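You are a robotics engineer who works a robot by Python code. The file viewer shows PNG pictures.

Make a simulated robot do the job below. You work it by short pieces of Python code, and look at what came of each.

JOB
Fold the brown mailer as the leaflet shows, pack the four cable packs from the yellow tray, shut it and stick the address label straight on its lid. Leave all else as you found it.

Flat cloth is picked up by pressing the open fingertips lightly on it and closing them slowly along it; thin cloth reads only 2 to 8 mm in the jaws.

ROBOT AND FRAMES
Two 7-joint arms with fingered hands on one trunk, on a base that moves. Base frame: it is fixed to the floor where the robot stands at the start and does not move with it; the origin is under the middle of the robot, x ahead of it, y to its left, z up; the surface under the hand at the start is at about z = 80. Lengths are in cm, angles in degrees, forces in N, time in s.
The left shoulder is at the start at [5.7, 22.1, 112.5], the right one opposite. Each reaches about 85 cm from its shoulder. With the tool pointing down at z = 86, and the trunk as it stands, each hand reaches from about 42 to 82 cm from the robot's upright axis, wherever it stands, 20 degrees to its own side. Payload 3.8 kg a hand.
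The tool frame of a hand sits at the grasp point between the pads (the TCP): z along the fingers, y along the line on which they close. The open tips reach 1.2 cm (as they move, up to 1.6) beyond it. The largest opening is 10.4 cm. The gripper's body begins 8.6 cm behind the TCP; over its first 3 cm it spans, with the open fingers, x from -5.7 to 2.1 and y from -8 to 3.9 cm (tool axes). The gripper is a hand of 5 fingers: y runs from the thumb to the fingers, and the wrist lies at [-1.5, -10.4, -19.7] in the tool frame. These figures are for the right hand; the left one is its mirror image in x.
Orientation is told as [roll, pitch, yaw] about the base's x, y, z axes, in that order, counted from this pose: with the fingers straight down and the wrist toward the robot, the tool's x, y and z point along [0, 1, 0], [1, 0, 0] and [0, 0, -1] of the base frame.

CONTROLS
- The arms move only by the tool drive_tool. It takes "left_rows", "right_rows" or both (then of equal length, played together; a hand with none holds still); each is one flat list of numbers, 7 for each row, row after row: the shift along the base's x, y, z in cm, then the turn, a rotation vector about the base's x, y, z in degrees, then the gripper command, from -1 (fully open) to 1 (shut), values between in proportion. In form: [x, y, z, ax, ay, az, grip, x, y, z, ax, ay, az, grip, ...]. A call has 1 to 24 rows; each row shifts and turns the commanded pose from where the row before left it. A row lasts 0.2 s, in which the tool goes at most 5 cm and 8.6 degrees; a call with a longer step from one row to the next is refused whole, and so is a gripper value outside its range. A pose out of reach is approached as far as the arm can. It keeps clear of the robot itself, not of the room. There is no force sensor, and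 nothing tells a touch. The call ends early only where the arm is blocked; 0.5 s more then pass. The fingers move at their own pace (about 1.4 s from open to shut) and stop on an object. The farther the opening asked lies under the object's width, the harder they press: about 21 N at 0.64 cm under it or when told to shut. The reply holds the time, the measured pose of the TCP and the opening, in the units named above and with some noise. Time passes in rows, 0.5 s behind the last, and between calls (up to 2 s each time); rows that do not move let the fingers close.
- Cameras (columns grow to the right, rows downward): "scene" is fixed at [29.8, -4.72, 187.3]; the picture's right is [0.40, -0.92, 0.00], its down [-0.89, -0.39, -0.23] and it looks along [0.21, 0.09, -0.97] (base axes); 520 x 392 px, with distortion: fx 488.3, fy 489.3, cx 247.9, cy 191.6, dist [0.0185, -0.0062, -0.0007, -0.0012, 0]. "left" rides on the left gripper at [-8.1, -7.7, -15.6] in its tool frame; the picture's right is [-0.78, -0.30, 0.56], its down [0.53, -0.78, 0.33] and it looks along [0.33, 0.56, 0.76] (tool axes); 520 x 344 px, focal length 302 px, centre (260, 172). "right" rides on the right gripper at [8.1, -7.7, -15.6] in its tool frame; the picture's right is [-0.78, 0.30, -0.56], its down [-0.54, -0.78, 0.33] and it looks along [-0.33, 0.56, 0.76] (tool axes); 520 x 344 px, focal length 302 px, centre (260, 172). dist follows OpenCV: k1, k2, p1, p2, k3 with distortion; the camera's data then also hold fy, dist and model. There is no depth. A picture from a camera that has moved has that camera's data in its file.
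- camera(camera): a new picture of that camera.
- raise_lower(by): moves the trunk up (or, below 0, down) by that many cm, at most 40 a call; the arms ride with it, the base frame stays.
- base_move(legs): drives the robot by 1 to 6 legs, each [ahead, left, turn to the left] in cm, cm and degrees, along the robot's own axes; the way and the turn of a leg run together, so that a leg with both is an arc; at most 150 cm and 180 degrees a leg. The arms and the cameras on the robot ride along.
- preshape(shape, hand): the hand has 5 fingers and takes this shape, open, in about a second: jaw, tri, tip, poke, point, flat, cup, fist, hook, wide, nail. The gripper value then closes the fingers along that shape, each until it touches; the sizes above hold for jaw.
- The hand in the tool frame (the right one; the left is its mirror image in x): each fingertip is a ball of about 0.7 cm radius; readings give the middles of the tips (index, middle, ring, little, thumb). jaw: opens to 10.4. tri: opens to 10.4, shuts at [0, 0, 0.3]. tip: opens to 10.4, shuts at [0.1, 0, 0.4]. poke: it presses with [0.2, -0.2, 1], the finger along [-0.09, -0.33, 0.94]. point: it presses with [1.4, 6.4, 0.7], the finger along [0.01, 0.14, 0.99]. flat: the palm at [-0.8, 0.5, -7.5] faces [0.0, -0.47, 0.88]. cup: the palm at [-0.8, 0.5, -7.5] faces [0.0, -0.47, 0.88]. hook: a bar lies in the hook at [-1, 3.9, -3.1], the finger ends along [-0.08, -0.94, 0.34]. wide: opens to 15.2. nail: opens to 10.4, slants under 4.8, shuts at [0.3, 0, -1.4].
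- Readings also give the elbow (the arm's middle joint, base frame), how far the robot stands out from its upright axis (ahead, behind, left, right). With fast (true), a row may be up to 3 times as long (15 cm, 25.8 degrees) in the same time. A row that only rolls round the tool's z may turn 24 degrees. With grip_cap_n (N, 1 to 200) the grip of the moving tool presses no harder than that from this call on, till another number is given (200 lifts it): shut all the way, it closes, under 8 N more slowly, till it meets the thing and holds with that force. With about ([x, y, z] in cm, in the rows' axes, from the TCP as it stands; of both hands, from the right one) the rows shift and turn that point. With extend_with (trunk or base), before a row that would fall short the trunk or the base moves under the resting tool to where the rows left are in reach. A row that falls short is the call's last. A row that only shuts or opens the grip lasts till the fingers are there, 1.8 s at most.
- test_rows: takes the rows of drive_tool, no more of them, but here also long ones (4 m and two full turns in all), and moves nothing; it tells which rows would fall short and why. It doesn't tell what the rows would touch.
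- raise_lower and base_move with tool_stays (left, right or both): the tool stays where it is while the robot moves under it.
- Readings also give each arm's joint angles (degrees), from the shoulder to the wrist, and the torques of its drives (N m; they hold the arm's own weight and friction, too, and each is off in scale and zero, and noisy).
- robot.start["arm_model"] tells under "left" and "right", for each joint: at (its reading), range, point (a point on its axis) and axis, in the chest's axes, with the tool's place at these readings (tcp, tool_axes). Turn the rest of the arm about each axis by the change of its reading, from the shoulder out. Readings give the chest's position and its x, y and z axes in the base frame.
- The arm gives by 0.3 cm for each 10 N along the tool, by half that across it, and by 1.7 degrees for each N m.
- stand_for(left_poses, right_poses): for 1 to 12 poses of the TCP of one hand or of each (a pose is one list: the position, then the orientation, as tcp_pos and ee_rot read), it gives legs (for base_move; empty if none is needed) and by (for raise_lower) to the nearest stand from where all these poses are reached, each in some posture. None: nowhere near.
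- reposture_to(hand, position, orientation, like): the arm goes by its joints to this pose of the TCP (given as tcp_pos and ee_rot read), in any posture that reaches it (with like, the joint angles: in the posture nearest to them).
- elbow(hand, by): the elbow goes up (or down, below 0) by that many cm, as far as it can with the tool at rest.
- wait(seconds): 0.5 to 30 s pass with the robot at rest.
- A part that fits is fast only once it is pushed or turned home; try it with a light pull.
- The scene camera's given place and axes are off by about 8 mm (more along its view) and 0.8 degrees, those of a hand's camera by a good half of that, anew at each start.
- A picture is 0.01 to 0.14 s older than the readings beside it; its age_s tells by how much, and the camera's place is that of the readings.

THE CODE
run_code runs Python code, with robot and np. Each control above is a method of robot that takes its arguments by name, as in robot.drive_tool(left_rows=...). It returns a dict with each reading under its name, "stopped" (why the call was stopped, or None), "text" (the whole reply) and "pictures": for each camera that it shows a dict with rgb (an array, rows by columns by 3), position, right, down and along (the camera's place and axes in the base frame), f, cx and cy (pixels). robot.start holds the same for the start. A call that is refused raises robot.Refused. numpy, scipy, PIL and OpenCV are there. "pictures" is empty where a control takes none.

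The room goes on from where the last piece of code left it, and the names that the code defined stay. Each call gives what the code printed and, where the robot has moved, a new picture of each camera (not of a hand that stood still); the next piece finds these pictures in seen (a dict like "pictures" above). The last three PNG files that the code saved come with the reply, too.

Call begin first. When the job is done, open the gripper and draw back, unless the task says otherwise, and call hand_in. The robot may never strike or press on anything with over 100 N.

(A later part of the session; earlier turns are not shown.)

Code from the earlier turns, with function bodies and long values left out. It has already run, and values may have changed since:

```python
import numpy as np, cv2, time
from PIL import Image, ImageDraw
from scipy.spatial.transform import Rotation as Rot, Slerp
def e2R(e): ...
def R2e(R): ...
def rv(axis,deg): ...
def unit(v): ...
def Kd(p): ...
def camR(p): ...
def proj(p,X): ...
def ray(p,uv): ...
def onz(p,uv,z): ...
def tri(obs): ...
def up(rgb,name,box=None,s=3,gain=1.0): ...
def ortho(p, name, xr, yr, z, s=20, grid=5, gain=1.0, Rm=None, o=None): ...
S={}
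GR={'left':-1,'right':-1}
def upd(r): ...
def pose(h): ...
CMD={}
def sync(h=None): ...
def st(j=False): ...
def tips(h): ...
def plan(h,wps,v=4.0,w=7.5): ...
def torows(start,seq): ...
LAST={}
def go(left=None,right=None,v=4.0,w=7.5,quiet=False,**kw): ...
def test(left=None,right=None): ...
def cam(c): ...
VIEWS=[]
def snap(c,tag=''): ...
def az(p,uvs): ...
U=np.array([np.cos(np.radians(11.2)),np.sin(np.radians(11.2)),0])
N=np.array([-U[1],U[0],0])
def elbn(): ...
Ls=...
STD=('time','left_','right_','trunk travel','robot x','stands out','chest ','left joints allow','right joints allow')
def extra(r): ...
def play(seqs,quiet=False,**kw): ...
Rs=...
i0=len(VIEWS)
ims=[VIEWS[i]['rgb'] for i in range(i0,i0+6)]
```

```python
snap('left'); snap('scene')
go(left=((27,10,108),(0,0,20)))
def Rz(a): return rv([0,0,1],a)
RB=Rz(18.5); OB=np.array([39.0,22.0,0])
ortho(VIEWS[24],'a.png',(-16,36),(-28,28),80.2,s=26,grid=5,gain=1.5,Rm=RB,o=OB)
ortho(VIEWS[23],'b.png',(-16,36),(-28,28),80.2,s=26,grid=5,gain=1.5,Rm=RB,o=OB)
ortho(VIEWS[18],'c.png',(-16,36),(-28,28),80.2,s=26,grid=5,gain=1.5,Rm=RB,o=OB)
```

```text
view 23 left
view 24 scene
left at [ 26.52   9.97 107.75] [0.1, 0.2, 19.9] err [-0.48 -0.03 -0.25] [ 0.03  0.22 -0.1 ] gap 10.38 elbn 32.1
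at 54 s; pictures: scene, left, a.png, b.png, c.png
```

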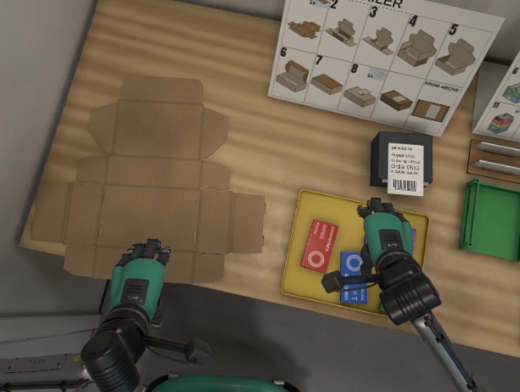

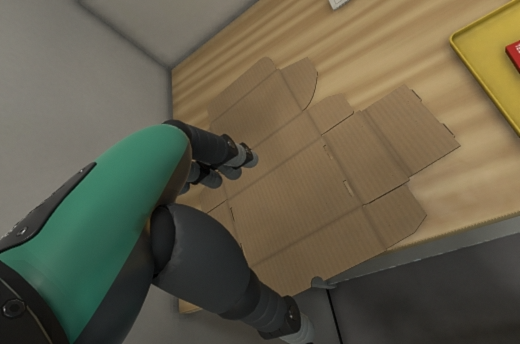

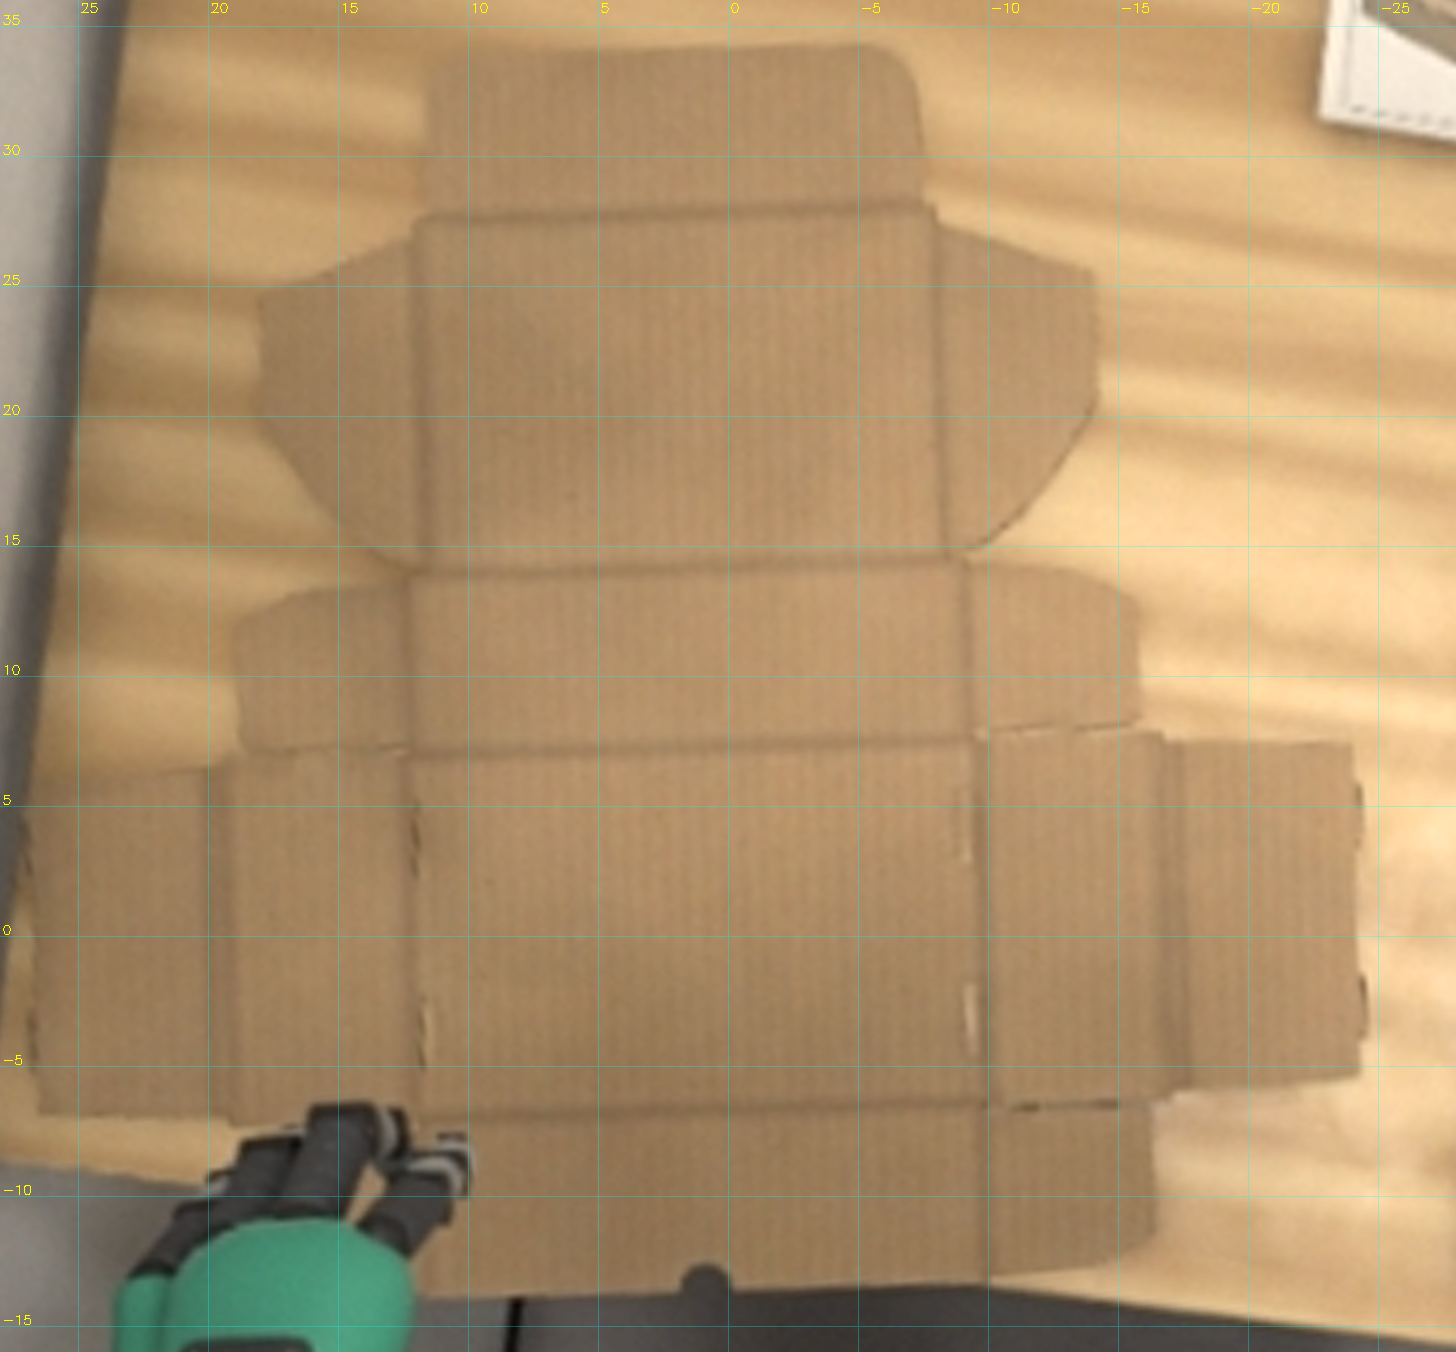

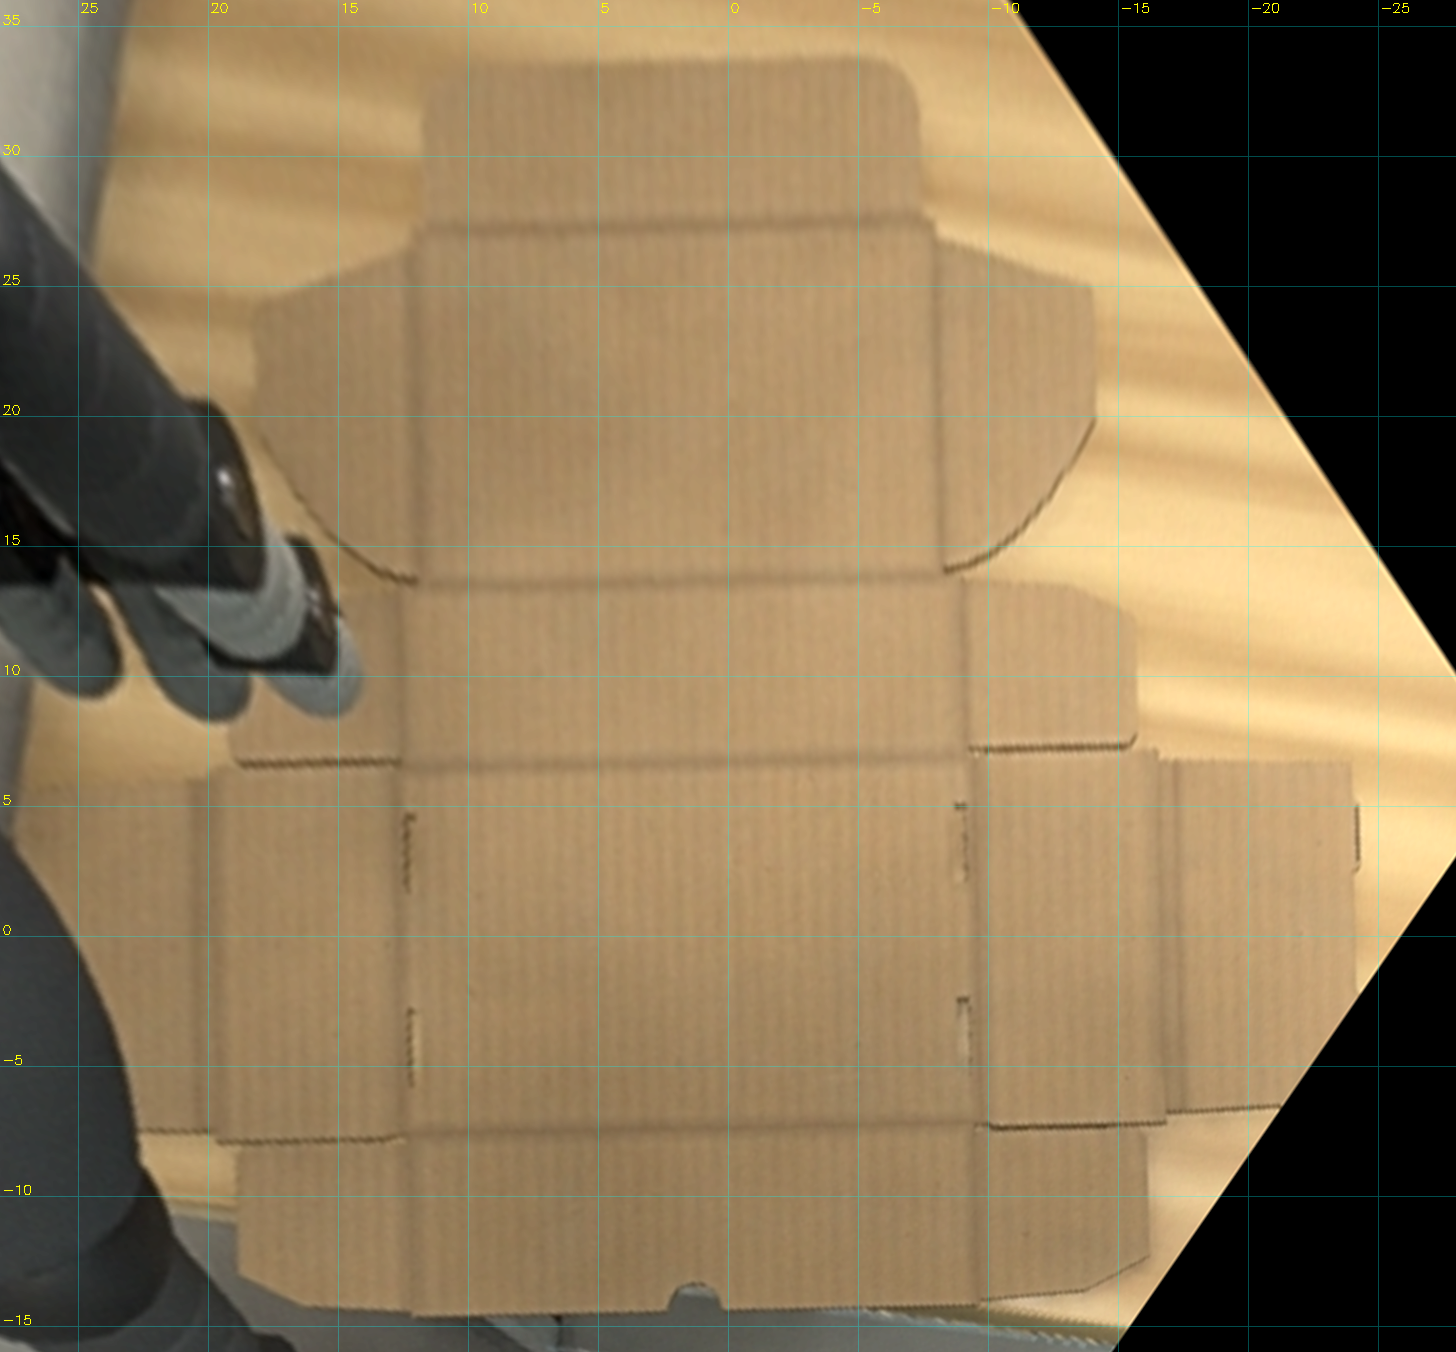

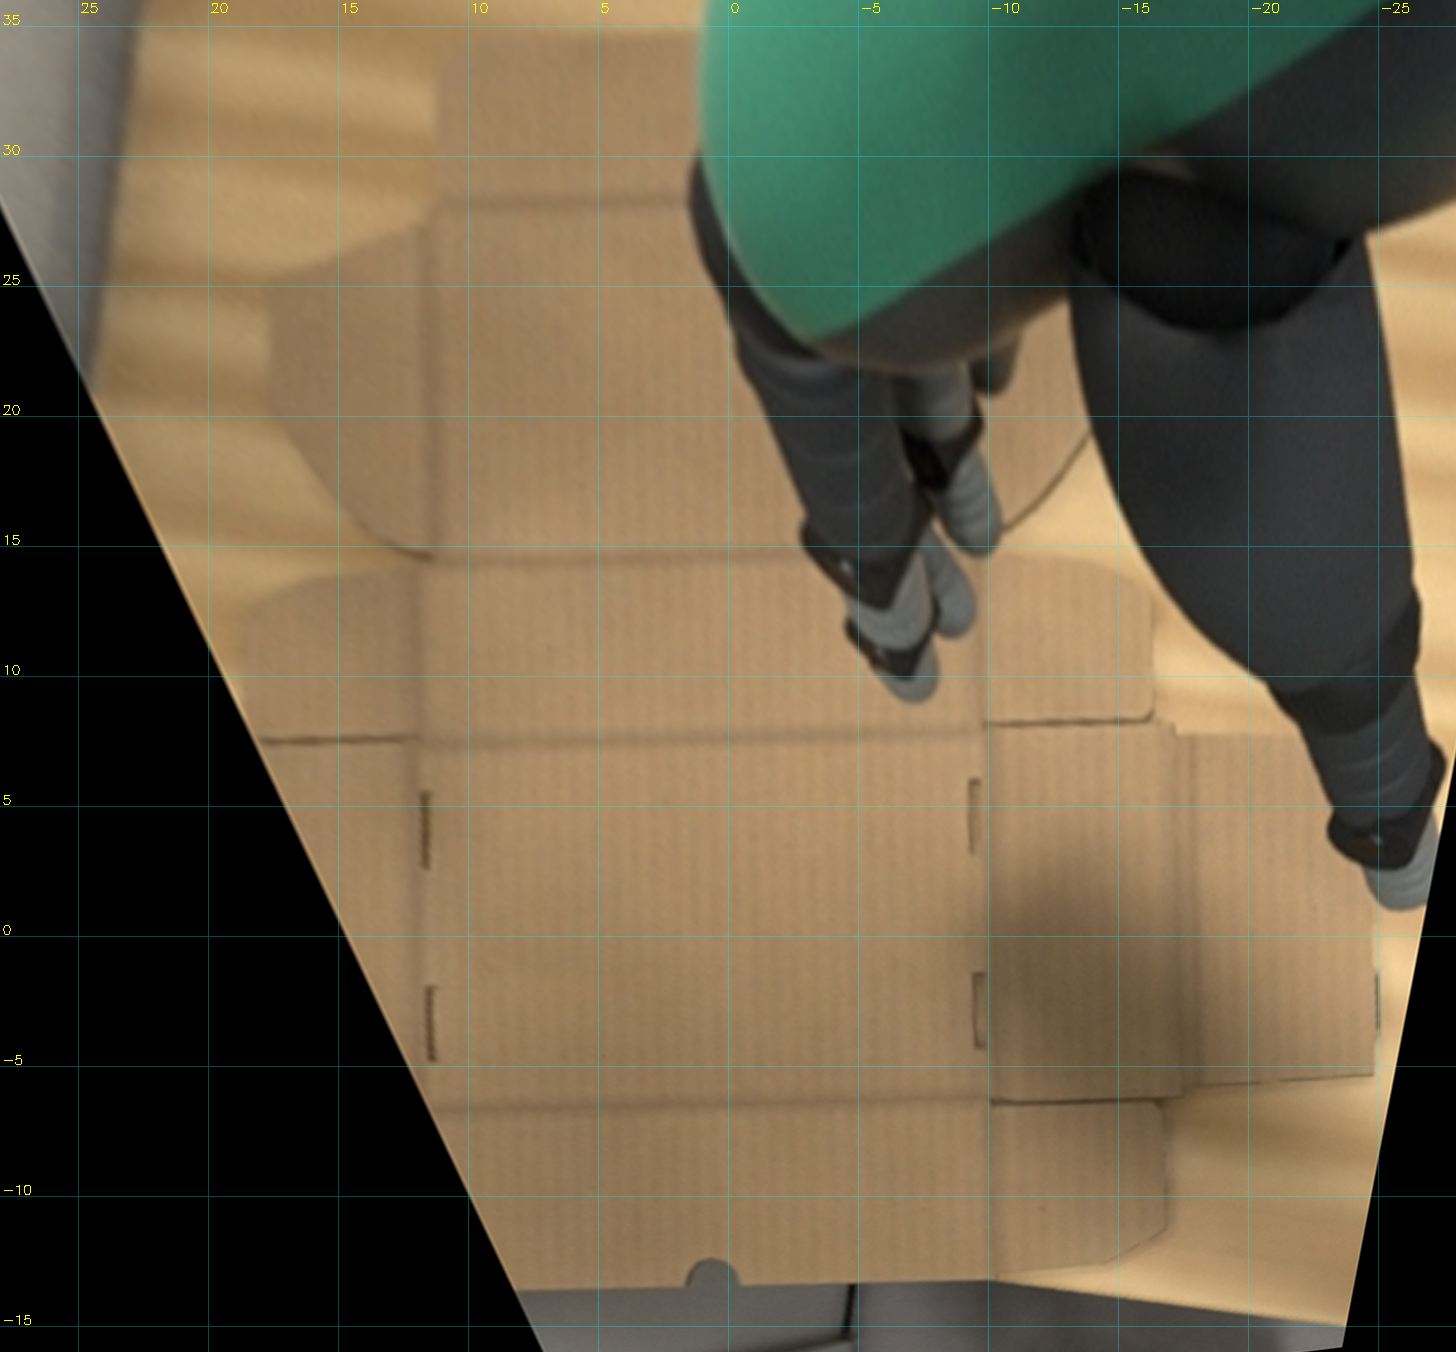

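```python
from scipy.optimize import least_squares
CAL={'left':np.zeros(6),'right':np.zeros(6),'scene':np.zeros(6)}
def fix(p,c=None,cal=None):
    c=c or p['cam']; d=(cal or CAL)[c]; q=dict(p); Rc=camR(p)   # rows = axes
    u_,_,v_=np.linalg.svd(Rc); Rc=u_@v_
    q['position']=np.array(p['position'])+d[:3]@Rc
    Rn=Rot.from_rotvec(np.radians(d[3:])).as_matrix()@Rc
    q['right'],q['down'],q['along']=Rn
    return q
lmB=[(7.0,12.3),(7.5,-9.5),(-6.8,12.1),(-6.3,-10),(14,12.2),(14.4,-8.8),(27.6,12),(28,-7.8),(25.4,-14.1),(24.6,18),(7.6,-16.3),(-6.2,-16.7),(7.4,-24),(-5.3,-24.3),(-13.0,0.9),(33.8,-6.5),(12.8,-15.6),(-11.8,-16.3),(6.8,19),(-7.2,19.2),(-3,-9.4),(4.3,-9.2),(-3.7,11.8),(3.8,12)]
LM=np.array([RB@np.array([a,b,80.2])+OB for a,b in lmB])
def patch(p,X,half,s=12):
    im=ortho(p,None,(X[0]-half,X[0]+half),(X[1]-half,X[1]+half),X[2],s=s,grid=0).astype(np.float32)
    n=int(round(2*half*s)); im=im[:n,:n]
    bad=((im[...,0]<im[...,2]*1.15+3)).astype(np.float32)   # not brown
    g=np.log(im.mean(2)+8); g=cv2.GaussianBlur(g,(0,0),1.2)-cv2.GaussianBlur(g,(0,0),9)
    return g,bad,im
use=[0,1,3,4,8,9,10,11,12,13,14,15,16,17,18,19,20,21,22,23,24]
def match(cal,LM,srch=1.6,thr=0.55,ref=None):
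    obs=[]; T={}
    for j,X in enumerate(LM):
        if ref is None:
            t,b,_=patch(fix(VIEWS[24 if j not in(2,19) else 4],cal=cal),X,2.0)
        else: t=ref[j]
        acc=[]
        for i in use:
            p=fix(VIEWS[i],cal=cal); g,b,_=patch(p,X,2.0+srch)
            m=cv2.matchTemplate(g,t,cv2.TM_CCOEFF_NORMED); _,mx,_,(cx,cy)=cv2.minMaxLoc(m)
            if mx<thr or cx in(0,m.shape[1]-1) or cy in(0,m.shape[0]-1): continue
            if b[cy:cy+48,cx:cx+48].mean()>(0.02 if j not in(14,17) else 0.55): continue
            dx=0.5*(m[cy,cx-1]-m[cy,cx+1])/(m[cy,cx-1]-2*mx+m[cy,cx+1]); dy=0.5*(m[cy-1,cx]-m[cy+1,cx])/(m[cy-1,cx]-2*mx+m[cy+1,cx])
            Y=X+np.array([srch-(cy+dy)/12,srch-(cx+dx)/12,0])
            obs.append((i,j,proj(p,Y)[0],mx)); acc.append(g[cy:cy+48,cx:cx+48])
        T[j]=np.mean(acc,0) if acc else t
    return obs,T
def solve(obs,LM,cal):
    nl=len(LM); vs=sorted(set(o[0] for o in obs))
    def unpack(x):
        cal={'left':x[:6],'right':x[6:12],'scene':x[12:18]}
        L=np.c_[x[19:19+2*nl].reshape(-1,2),np.full(nl,x[18])]
        return cal,L
    byv={i:[o for o in obs if o[0]==i] for i in vs}
    def res(x):
        cal,L=unpack(x); r=[]
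        for i in vs:
            p=fix(VIEWS[i],cal=cal); oo=byv[i]
            w=1.0 if VIEWS[i]['cam']!='scene' else 1.5
            r.append(w*(proj(p,L[[o[1] for o in oo]])-np.array([o[2] for o in oo])).ravel())
        r.append(x[:18]/np.array([.4,.4,.4,.5,.5,.5]*2+[.8,.8,1.2,.8,.8,.8])); r.append((L[:,:2]-LM[:,:2]).ravel()*0.01)
        return np.concatenate(r)
    x0=np.r_[cal['left'],cal['right'],cal['scene'],LM[0,2],LM[:,:2].ravel()]
    s=least_squares(res,x0,loss='soft_l1',f_scale=0.8)
    cal,L=unpack(s.x)
    for i in vs:
        p=fix(VIEWS[i],cal=cal); oo=byv[i]; e=proj(p,L[[o[1] for o in oo]])-np.array([o[2] for o in oo])
        print(i,VIEWS[i]['cam'],len(oo),'med',np.median(e,0),'%.2f'%np.median(np.linalg.norm(e,axis=1)),end=' | ')
    print(); C=np.linalg.inv(s.jac.T@s.jac); print('sd',np.sqrt(np.diag(C))[:19])
    return cal,L
obs,T=match(CAL,LM,1.5); print(len(obs))
cal,LM2=solve(obs,LM,CAL); print(cal,LM2[0,2])
obs,T=match(cal,LM2,0.75,0.5); obs,T=match(cal,LM2,0.5,0.6,ref=T); print(len(obs))
cal,LM3=solve(obs,LM2,cal); print(cal,LM3[0,2])
```

```text
238
0 scene 21 med [-0.   -0.02] 0.23 | 1 left 5 med [0.3  0.24] 0.46 | 3 left 9 med [0.06 0.15] 0.54 | 4 scene 18 med [ 0.04 -0.  ] 0.16 | 8 scene 23 med [0.04 0.02] 0.20 | 9 left 18 med [ 0.11 -0.16] 0.41 | 10 right 11 med [-0.16  0.25] 0.38 | 11 left 8 med [-1.19  0.57] 1.30 | 12 left 7 med [ 0.34 -0.13] 0.74 | 13 left 7 med [-0.16 -0.59] 0.92 | 14 left 9 med [-0.09  0.53] 0.73 | 15 left 8 med [0.39 0.38] 0.61 | 16 left 6 med [ 0.36 -0.4 ] 0.59 | 17 right 12 med [0.35 0.78] 0.97 | 18 right 10 med [-0.47 -0.16] 1.00 | 19 right 9 med [0.45 0.1 ] 0.76 | 20 right 10 med [ 0.25 -0.64] 0.83 | 21 right 3 med [-0.37 -0.18] 2.06 | 22 right 2 med [-0.96 -0.53] 1.10 | 23 left 20 med [-0.16 -0.05] 0.53 | 24 scene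 22 med [0.04 0.02] 0.17 | 
sd [0.16 0.12 0.17 0.11 0.11 0.13 0.15 0.15 0.17 0.16 0.15 0.14 0.63 0.62 0.34 0.31 0.31 0.13 0.17]
{'left': array([-0.33,  0.03, -0.26, -0.41, -0.01,  0.31]), 'right': array([-0.14, -0.49, -0.55, -0.01,  0.07,  0.07]), 'scene': array([-0.2 ,  0.35, -2.52, -0.18, -0.19, -0.26])} 80.16066297216295
258
0 scene 21 med [-0.06 -0.06] 0.21 | 1 left 8 med [0.3  0.19] 0.43 | 3 left 9 med [-0.29  0.22] 0.33 | 4 scene 18 med [-0.02 -0.04] 0.18 | 8 scene 23 med [0.01 0.01] 0.18 | 9 left 18 med [ 0.23 -0.22] 0.39 | 10 right 13 med [-0.18  0.25] 0.39 | 11 left 10 med [-0.91  0.62] 1.16 | 12 left 9 med [ 0.18 -0.12] 0.24 | 13 left 8 med [ 0.02 -0.48] 0.50 | 14 left 10 med [-0.37  0.38] 0.61 | 15 left 10 med [0.3 0.3] 0.58 | 16 left 7 med [ 0.44 -0.25] 0.60 | 17 right 12 med [0.28 1.05] 1.12 | 18 right 11 med [-0.25 -0.21] 0.67 | 19 right 8 med [0.23 0.36] 0.57 | 20 right 12 med [ 0.36 -0.47] 0.68 | 21 right 5 med [-0.68 -0.03] 0.84 | 22 right 2 med [-0.92 -0.49] 1.04 | 23 left 22 med [-0.12 -0.11] 0.38 | 24 scene 22 med [-0.01 -0.  ] 0.16 | 
sd [0.13 0.1  0.14 0.09 0.1  0.11 0.13 0.13 0.15 0.14 0.14 0.12 0.63 0.6  0.31 0.3  0.32 0.12 0.14]
{'left': array([-0.36,  0.01, -0.26, -0.4 , -0.03,  0.38]), 'right': array([-0.07, -0.6 , -0.56,  0.06,  0.09,  0.13]), 'scene': array([-0.28,  0.32, -2.52, -0.16, -0.24, -0.22])} 80.27422328191409
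at 54 s; pictures: none, as the robot has not moved
```

```python
CAL=cal
import pickle; pickle.dump(CAL,open('cal.pkl','wb'))
LMb=(LM3-OB)@RB
print(np.c_[np.array(lmB),LMb[:,:2]])
def snap(c,tag=''):
    p=dict(cam(c)); p['cam']=c
    if c!='scene': p['tool']=pose(c)
    VIEWS.append(p); q=fix(p); q['i']=len(VIEWS)-1; return q
def V(i): return fix(VIEWS[i])
RB=Rz(19.7); OB=np.array([38.7,22.9,0])
def comp(idx,xr,yr,s,z=80.25):
    acc=0;ws=0
    for i in idx:
        p=V(i); im=ortho(p,None,xr,yr,z,s=s,grid=0,Rm=RB,o=OB).astype(np.float32)
        ok=((im[...,0]>im[...,2]*1.25+3)).astype(np.uint8); ok=cv2.morphologyEx(ok,cv2.MORPH_CLOSE,np.ones((15,15),np.uint8)); ok=cv2.erode(ok,np.ones((9,9),np.uint8)).astype(np.float32)
        g=np.log(im.mean(2)+5); lo=cv2.GaussianBlur(g*ok,(0,0),40)/(cv2.GaussianBlur(ok,(0,0),40)+1e-3)
        w=ok*(1 if VIEWS[i]['cam']!='scene' else 0.2)
        acc=acc+(g-lo)*w; ws=ws+w
    return acc/(ws+1e-3)
g=comp([4,8,24,9,10,12,13,14,15,16,18,19,20,21,23],(-16,36),(-27,27),28)
im=np.clip(128+g*500,0,255).astype(np.uint8); im=np.dstack([im]*3).copy()
for gx in range(-15,36,5):
    r=(36-gx)*28; cv2.line(im,(0,r),(25,r),(255,0,0),1); cv2.putText(im,str(gx),(2,r-2),0,0.45,(255,0,0),1)
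for gy in range(-25,27,5):
    c=(27-gy)*28; cv2.line(im,(c,0),(c,25),(255,0,0),1); cv2.putText(im,str(gy),(c+2,12),0,0.45,(255,0,0),1)
Image.fromarray(im).save('a.png')
```

```text
[[  7.    12.3    7.1   12.77]
 [  7.5   -9.5    7.41  -9.33]
 [ -6.8   12.1   -6.96  12.63]
 [ -6.3  -10.    -6.57  -9.87]
 [ 14.    12.2   14.36  12.67]
 [ 14.4   -8.8   14.6   -8.78]
 [ 27.6   12.    28.13  12.41]
 [ 28.    -7.8   28.52  -7.78]
 [ 25.4  -14.1   26.01 -14.16]
 [ 24.6   18.    25.07  18.6 ]
 [  7.6  -16.3    7.55 -16.63]
 [ -6.2  -16.7   -6.6  -16.8 ]
 [  7.4  -24.     7.44 -24.21]
 [ -5.3  -24.3   -5.77 -24.53]
 [-13.     0.9  -13.29   1.31]
 [ 33.8   -6.5   34.46  -6.48]
 [ 12.8  -15.6   12.96 -15.74]
 [-11.8  -16.3  -12.07 -16.38]
 [  6.8   19.     6.77  19.6 ]
 [ -7.2   19.2   -7.42  19.87]
 [ -3.    -9.4   -3.37  -9.27]
 [  4.3   -9.2    4.33  -8.83]
 [ -3.7   11.8   -3.86  12.31]
 [  3.8   12.     3.82  12.43]]
at 54 s; pictures: a.png
```

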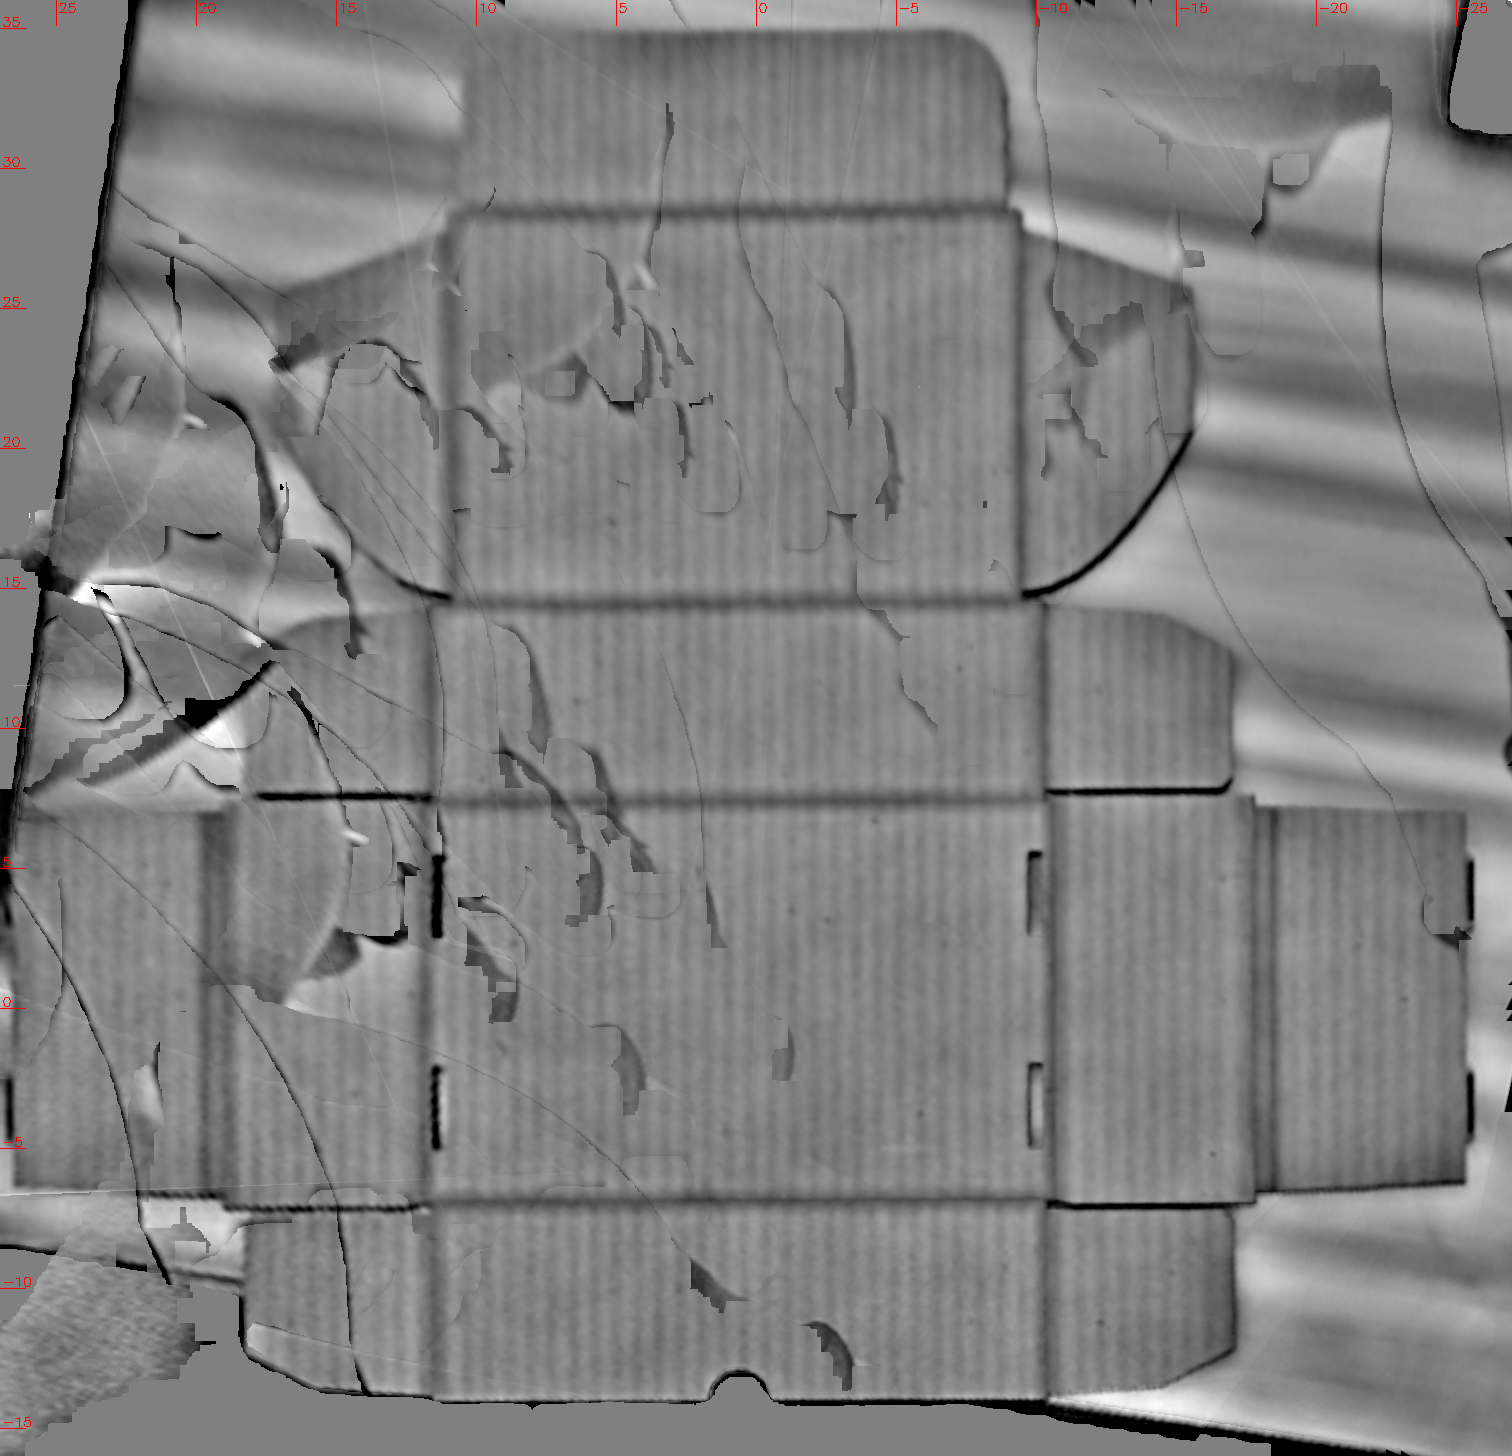

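```python
def Rzx(z,x):
    z=unit(z); x=np.array(x,float); x=unit(x-z*(x@z)); return np.c_[x,np.cross(z,x),z]
def Rzy(z,y):
    z=unit(z); y=np.array(y,float); y=unit(y-z*(y@z)); return np.c_[np.cross(y,z),y,z]
def hd(a): return np.array([np.cos(np.radians(a)),np.sin(np.radians(a)),0])
Rh=Rzx(hd(80),[0,0,1])
test(right=((44,2,98),Rh))
test(left=((32,6,120),(0,12,-10)))
```

```text
every row is in reach
right fingertips at the last pose, as now bent (base frame): [[49.7, 1.3, 98.7], [49.9, 1.4, 97.0], [49.8, 1.0, 95.3], [49.3, -0.8, 93.8], [38.2, 3.3, 98.1]]
every row is in reach
left fingertips at the last pose, as now bent (base frame): [[37.5, 4.3, 118.3], [37.9, 5.9, 118.2], [38.3, 7.6, 118.6], [38.7, 9.0, 120.5], [26.3, 6.9, 120.9]]
at 54 s; pictures: scene
```

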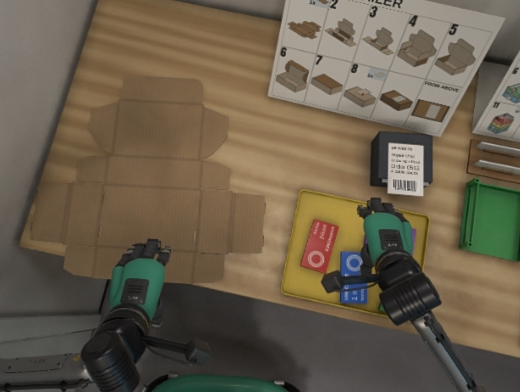

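```python
go(right=((44,-2,98),Rh))
go(left=((35,9,113),(0,12,0)))
def handview(p,h,name=None,x=0.3,s=30):
    o,R=pose(h)
    # picture: up = tool z, right = tool y, plane tool x = const
    Rm=np.c_[R[:,2],-R[:,1],R[:,0]]
    im=ortho(p,None,(-16,4),(-13,11),x,s=s,grid=2,gain=1.6,Rm=Rm,o=o)
    for t in S[h+'_fingertips']:
        cv2.circle(im,(int((11+t[1])*s),int((4-t[2])*s)),int(0.7*s),(255,0,0),1)
    if name: Image.fromarray(im).save(name)
    return im
a=snap('left'); i1=handview(a,'right')
go(right=(None,None,1)); a=snap('left'); i2=handview(a,'right'); print(S['right_fingertips'])
Image.fromarray(np.hstack([i1,i2])).save('a.png')
```

```text
right at [44.06 -1.98 98.  ] [90.0, 0.0, -10.2] err [0.06 0.02 0.  ] [-0.  -0.  -0.2] gap 10.38 
left at [ 35.2    8.77 112.77] [0.0, 12.2, 0.0] err [ 0.2  -0.23 -0.23] [0.  0.2 0. ] gap 10.38 elbn 24.5
right at [44.04 -1.96 98.03] [90.0, 0.0, -10.1] err [0.04 0.04 0.03] [-0.  -0.  -0.1] gap 0.0 
[[0.58, 0.29, 0.4], [-1.04, 0.42, 0.37], [-2.67, 0.39, -0.01], [-4.43, 0.52, -1.16], [-0.02, -0.7, 0.41]]
at 64 s; pictures: scene, right, left, a.png
```

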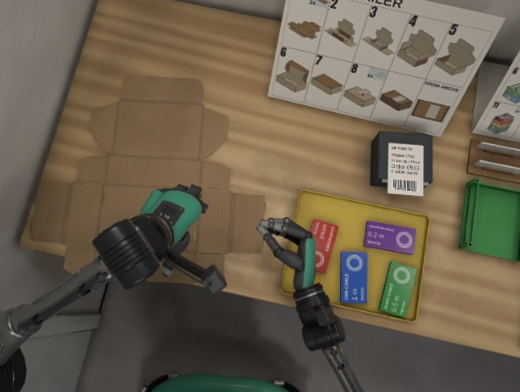

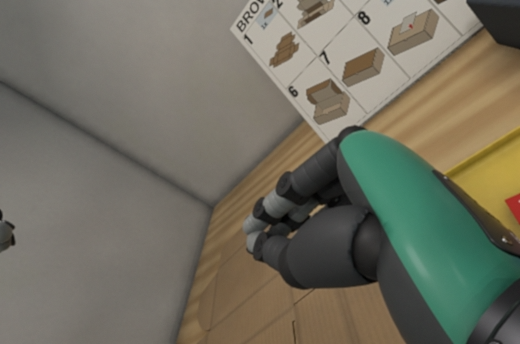

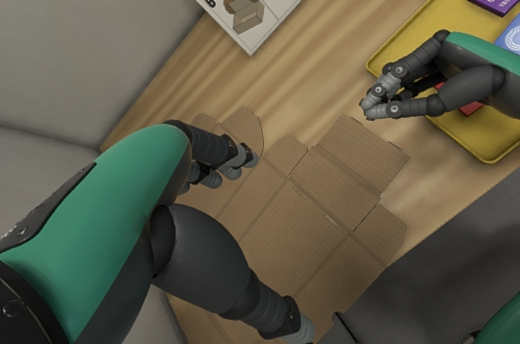

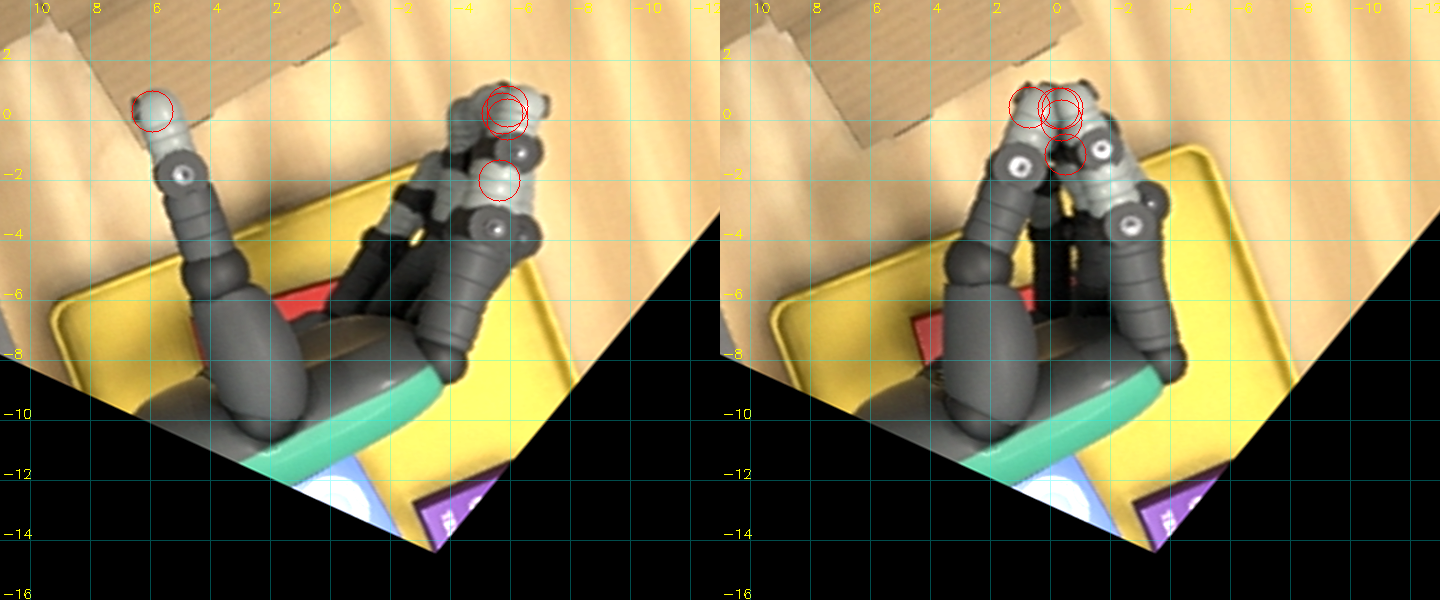

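```python
go(right=((44,3,98),Rh,-1))
go(left=((37,5,115),(0,12,-12)))
def shape(h,s):
    r=upd(robot.preshape(shape=s,hand=h)); GR[h]=-1
    if extra(r): print(extra(r))
    return r
def handview(p,h,name=None,x=0.3,s=20):
    o,R=pose(h)
    Rm=np.c_[R[:,2],-R[:,1],R[:,0]]
    im=ortho(p,None,(-22,4),(-12,14),x,s=s,grid=2,gain=1.6,Rm=Rm,o=o)
    for t in S[h+'_fingertips']:
        cv2.circle(im,(int((14+t[1])*s),int((4-t[2])*s)),int(0.7*s),(255,0,0),1)
    if name: Image.fromarray(im).save(name)
    return im
HV={}; FT={}
for sh,gs in (('jaw',(-1,0)),('poke',(-1,1)),('point',(-1,)),('flat',(-1,0,1)),('nail',(-1,0.3,1)),('wide',(-1,0)),('tip',(1,)),('tri',(1,)),('hook',(-1,1)),('fist',(-1,))):
    shape('right',sh)
    for g in gs:
        go(right=(None,None,g),quiet=True); a=snap('left'); im=handview(a,'right'); cv2.putText(im,'%s %g'%(sh,g),(200,500),0,0.9,(255,255,255),2)
        HV[sh,g]=im; FT[sh,g]=np.array(S['right_fingertips']); print(sh,g,S['right_finger_gap'],S['right_fingertips'])
L=list(HV.values())
for k,n in enumerate('abc'):
    Image.fromarray(np.vstack([np.hstack(L[6*k:6*k+3]),np.hstack(L[6*k+3:6*k+6])])).save(n+'.png')
```

```text
right at [44.    3.25 98.02] [90.0, 0.0, -10.1] err [0.   0.25 0.02] [-0.   0.  -0.1] gap 10.28 
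left at [ 37.21   4.84 114.46] [0.3, 12.2, -12.2] err [ 0.21 -0.16 -0.54] [ 0.33  0.13 -0.26] gap 10.38 elbn 20.8
jaw -1 10.28 [[0.66, 5.45, 0.27], [-1.08, 5.9, 0.4], [-2.83, 5.98, -0.02], [-4.22, 5.5, -1.78], [0.01, -5.89, 0.25]]
jaw 0 5.16 [[0.61, 3.25, 0.39], [-1.1, 3.27, 0.39], [-2.75, 3.33, 0.0], [-4.22, 3.61, -1.21], [0.0, -3.38, 0.23]]
poke -1 0.0 [[0.22, -0.13, 0.28], [-0.84, -0.34, -4.69], [-2.44, -0.76, -5.55], [-3.71, -0.78, -6.1], [0.65, -0.32, -4.1]]
poke 1 0.0 [[0.22, -0.13, 0.28], [-0.84, -0.34, -4.69], [-2.44, -0.76, -5.55], [-3.71, -0.78, -6.1], [0.57, -0.22, -4.04]]
point -1 0.0 [[1.36, 6.3, -0.02], [-0.87, -0.73, -5.69], [-2.54, -0.96, -6.22], [-3.75, -1.01, -6.71], [1.84, 3.15, -2.71]]
flat -1 9.62 [[1.19, 9.6, -2.55], [-1.11, 10.66, -1.89], [-3.31, 9.7, -2.34], [-5.51, 7.51, -3.68], [4.12, 5.62, -4.71]]
flat 0 9.62 [[1.19, 9.6, -2.55], [-1.11, 10.66, -1.89], [-3.31, 9.7, -2.34], [-5.51, 7.51, -3.68], [4.12, 5.62, -4.71]]
flat 1 9.62 [[1.19, 9.6, -2.55], [-1.11, 10.66, -1.89], [-3.31, 9.7, -2.34], [-5.51, 7.51, -3.68], [4.12, 5.62, -4.71]]
nail -1 9.27 [[0.14, 5.81, 0.14], [-0.92, -0.34, -4.68], [-2.56, -0.77, -5.43], [-3.6, -0.73, -6.13], [-0.03, -6.05, 0.05]]
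nail 0.3 3.52 [[0.22, 2.31, -1.37], [-0.94, -0.49, -4.78], [-2.55, -0.73, -5.55], [-3.58, -0.73, -6.19], [0.11, -2.7, -1.52]]
nail 1 0.0 [[0.43, 0.51, -1.25], [-0.95, -0.42, -4.68], [-2.55, -0.73, -5.55], [-3.58, -0.73, -6.19], [0.19, -0.65, -1.45]]
wide -1 15.16 [[0.59, 8.29, -1.38], [-1.06, 8.25, -1.35], [-2.71, 8.38, -1.68], [-4.59, 7.56, -3.68], [0.13, -8.33, -1.53]]
wide 0 7.36 [[0.57, 4.38, 0.38], [-1.14, 4.47, 0.45], [-2.8, 4.6, 0.1], [-4.18, 4.62, -1.41], [-0.02, -4.44, 0.36]]
tip 1 0.0 [[0.19, 0.49, 0.43], [-0.95, -0.38, -4.71], [-2.47, -0.8, -5.54], [-3.67, -0.78, -6.14], [0.01, -0.84, 0.33]]
tri 1 2.05 [[0.84, 4.88, 0.54], [-0.89, 0.4, 0.51], [-2.55, -0.69, -5.64], [-3.58, -0.85, -6.25], [0.04, -0.54, 0.43]]
hook -1 3.98 [[0.84, 3.32, -1.69], [-1.03, 3.68, -1.17], [-2.76, 3.13, -1.63], [-4.68, 2.12, -2.99], [4.88, 5.0, -4.1]]
hook 1 0.15 [[0.69, 0.44, -5.53], [-0.97, 0.35, -5.16], [-2.71, -0.01, -5.49], [-4.4, -0.22, -6.14], [3.78, 5.25, -4.42]]
fist -1 0.0 [[0.63, -0.57, -5.83], [-1.09, -0.68, -5.77], [-2.54, -1.05, -6.28], [-3.73, -1.01, -6.71], [1.91, 1.79, -1.81]]
at 112 s; pictures: scene, right, left, a.png, b.png, c.png
```

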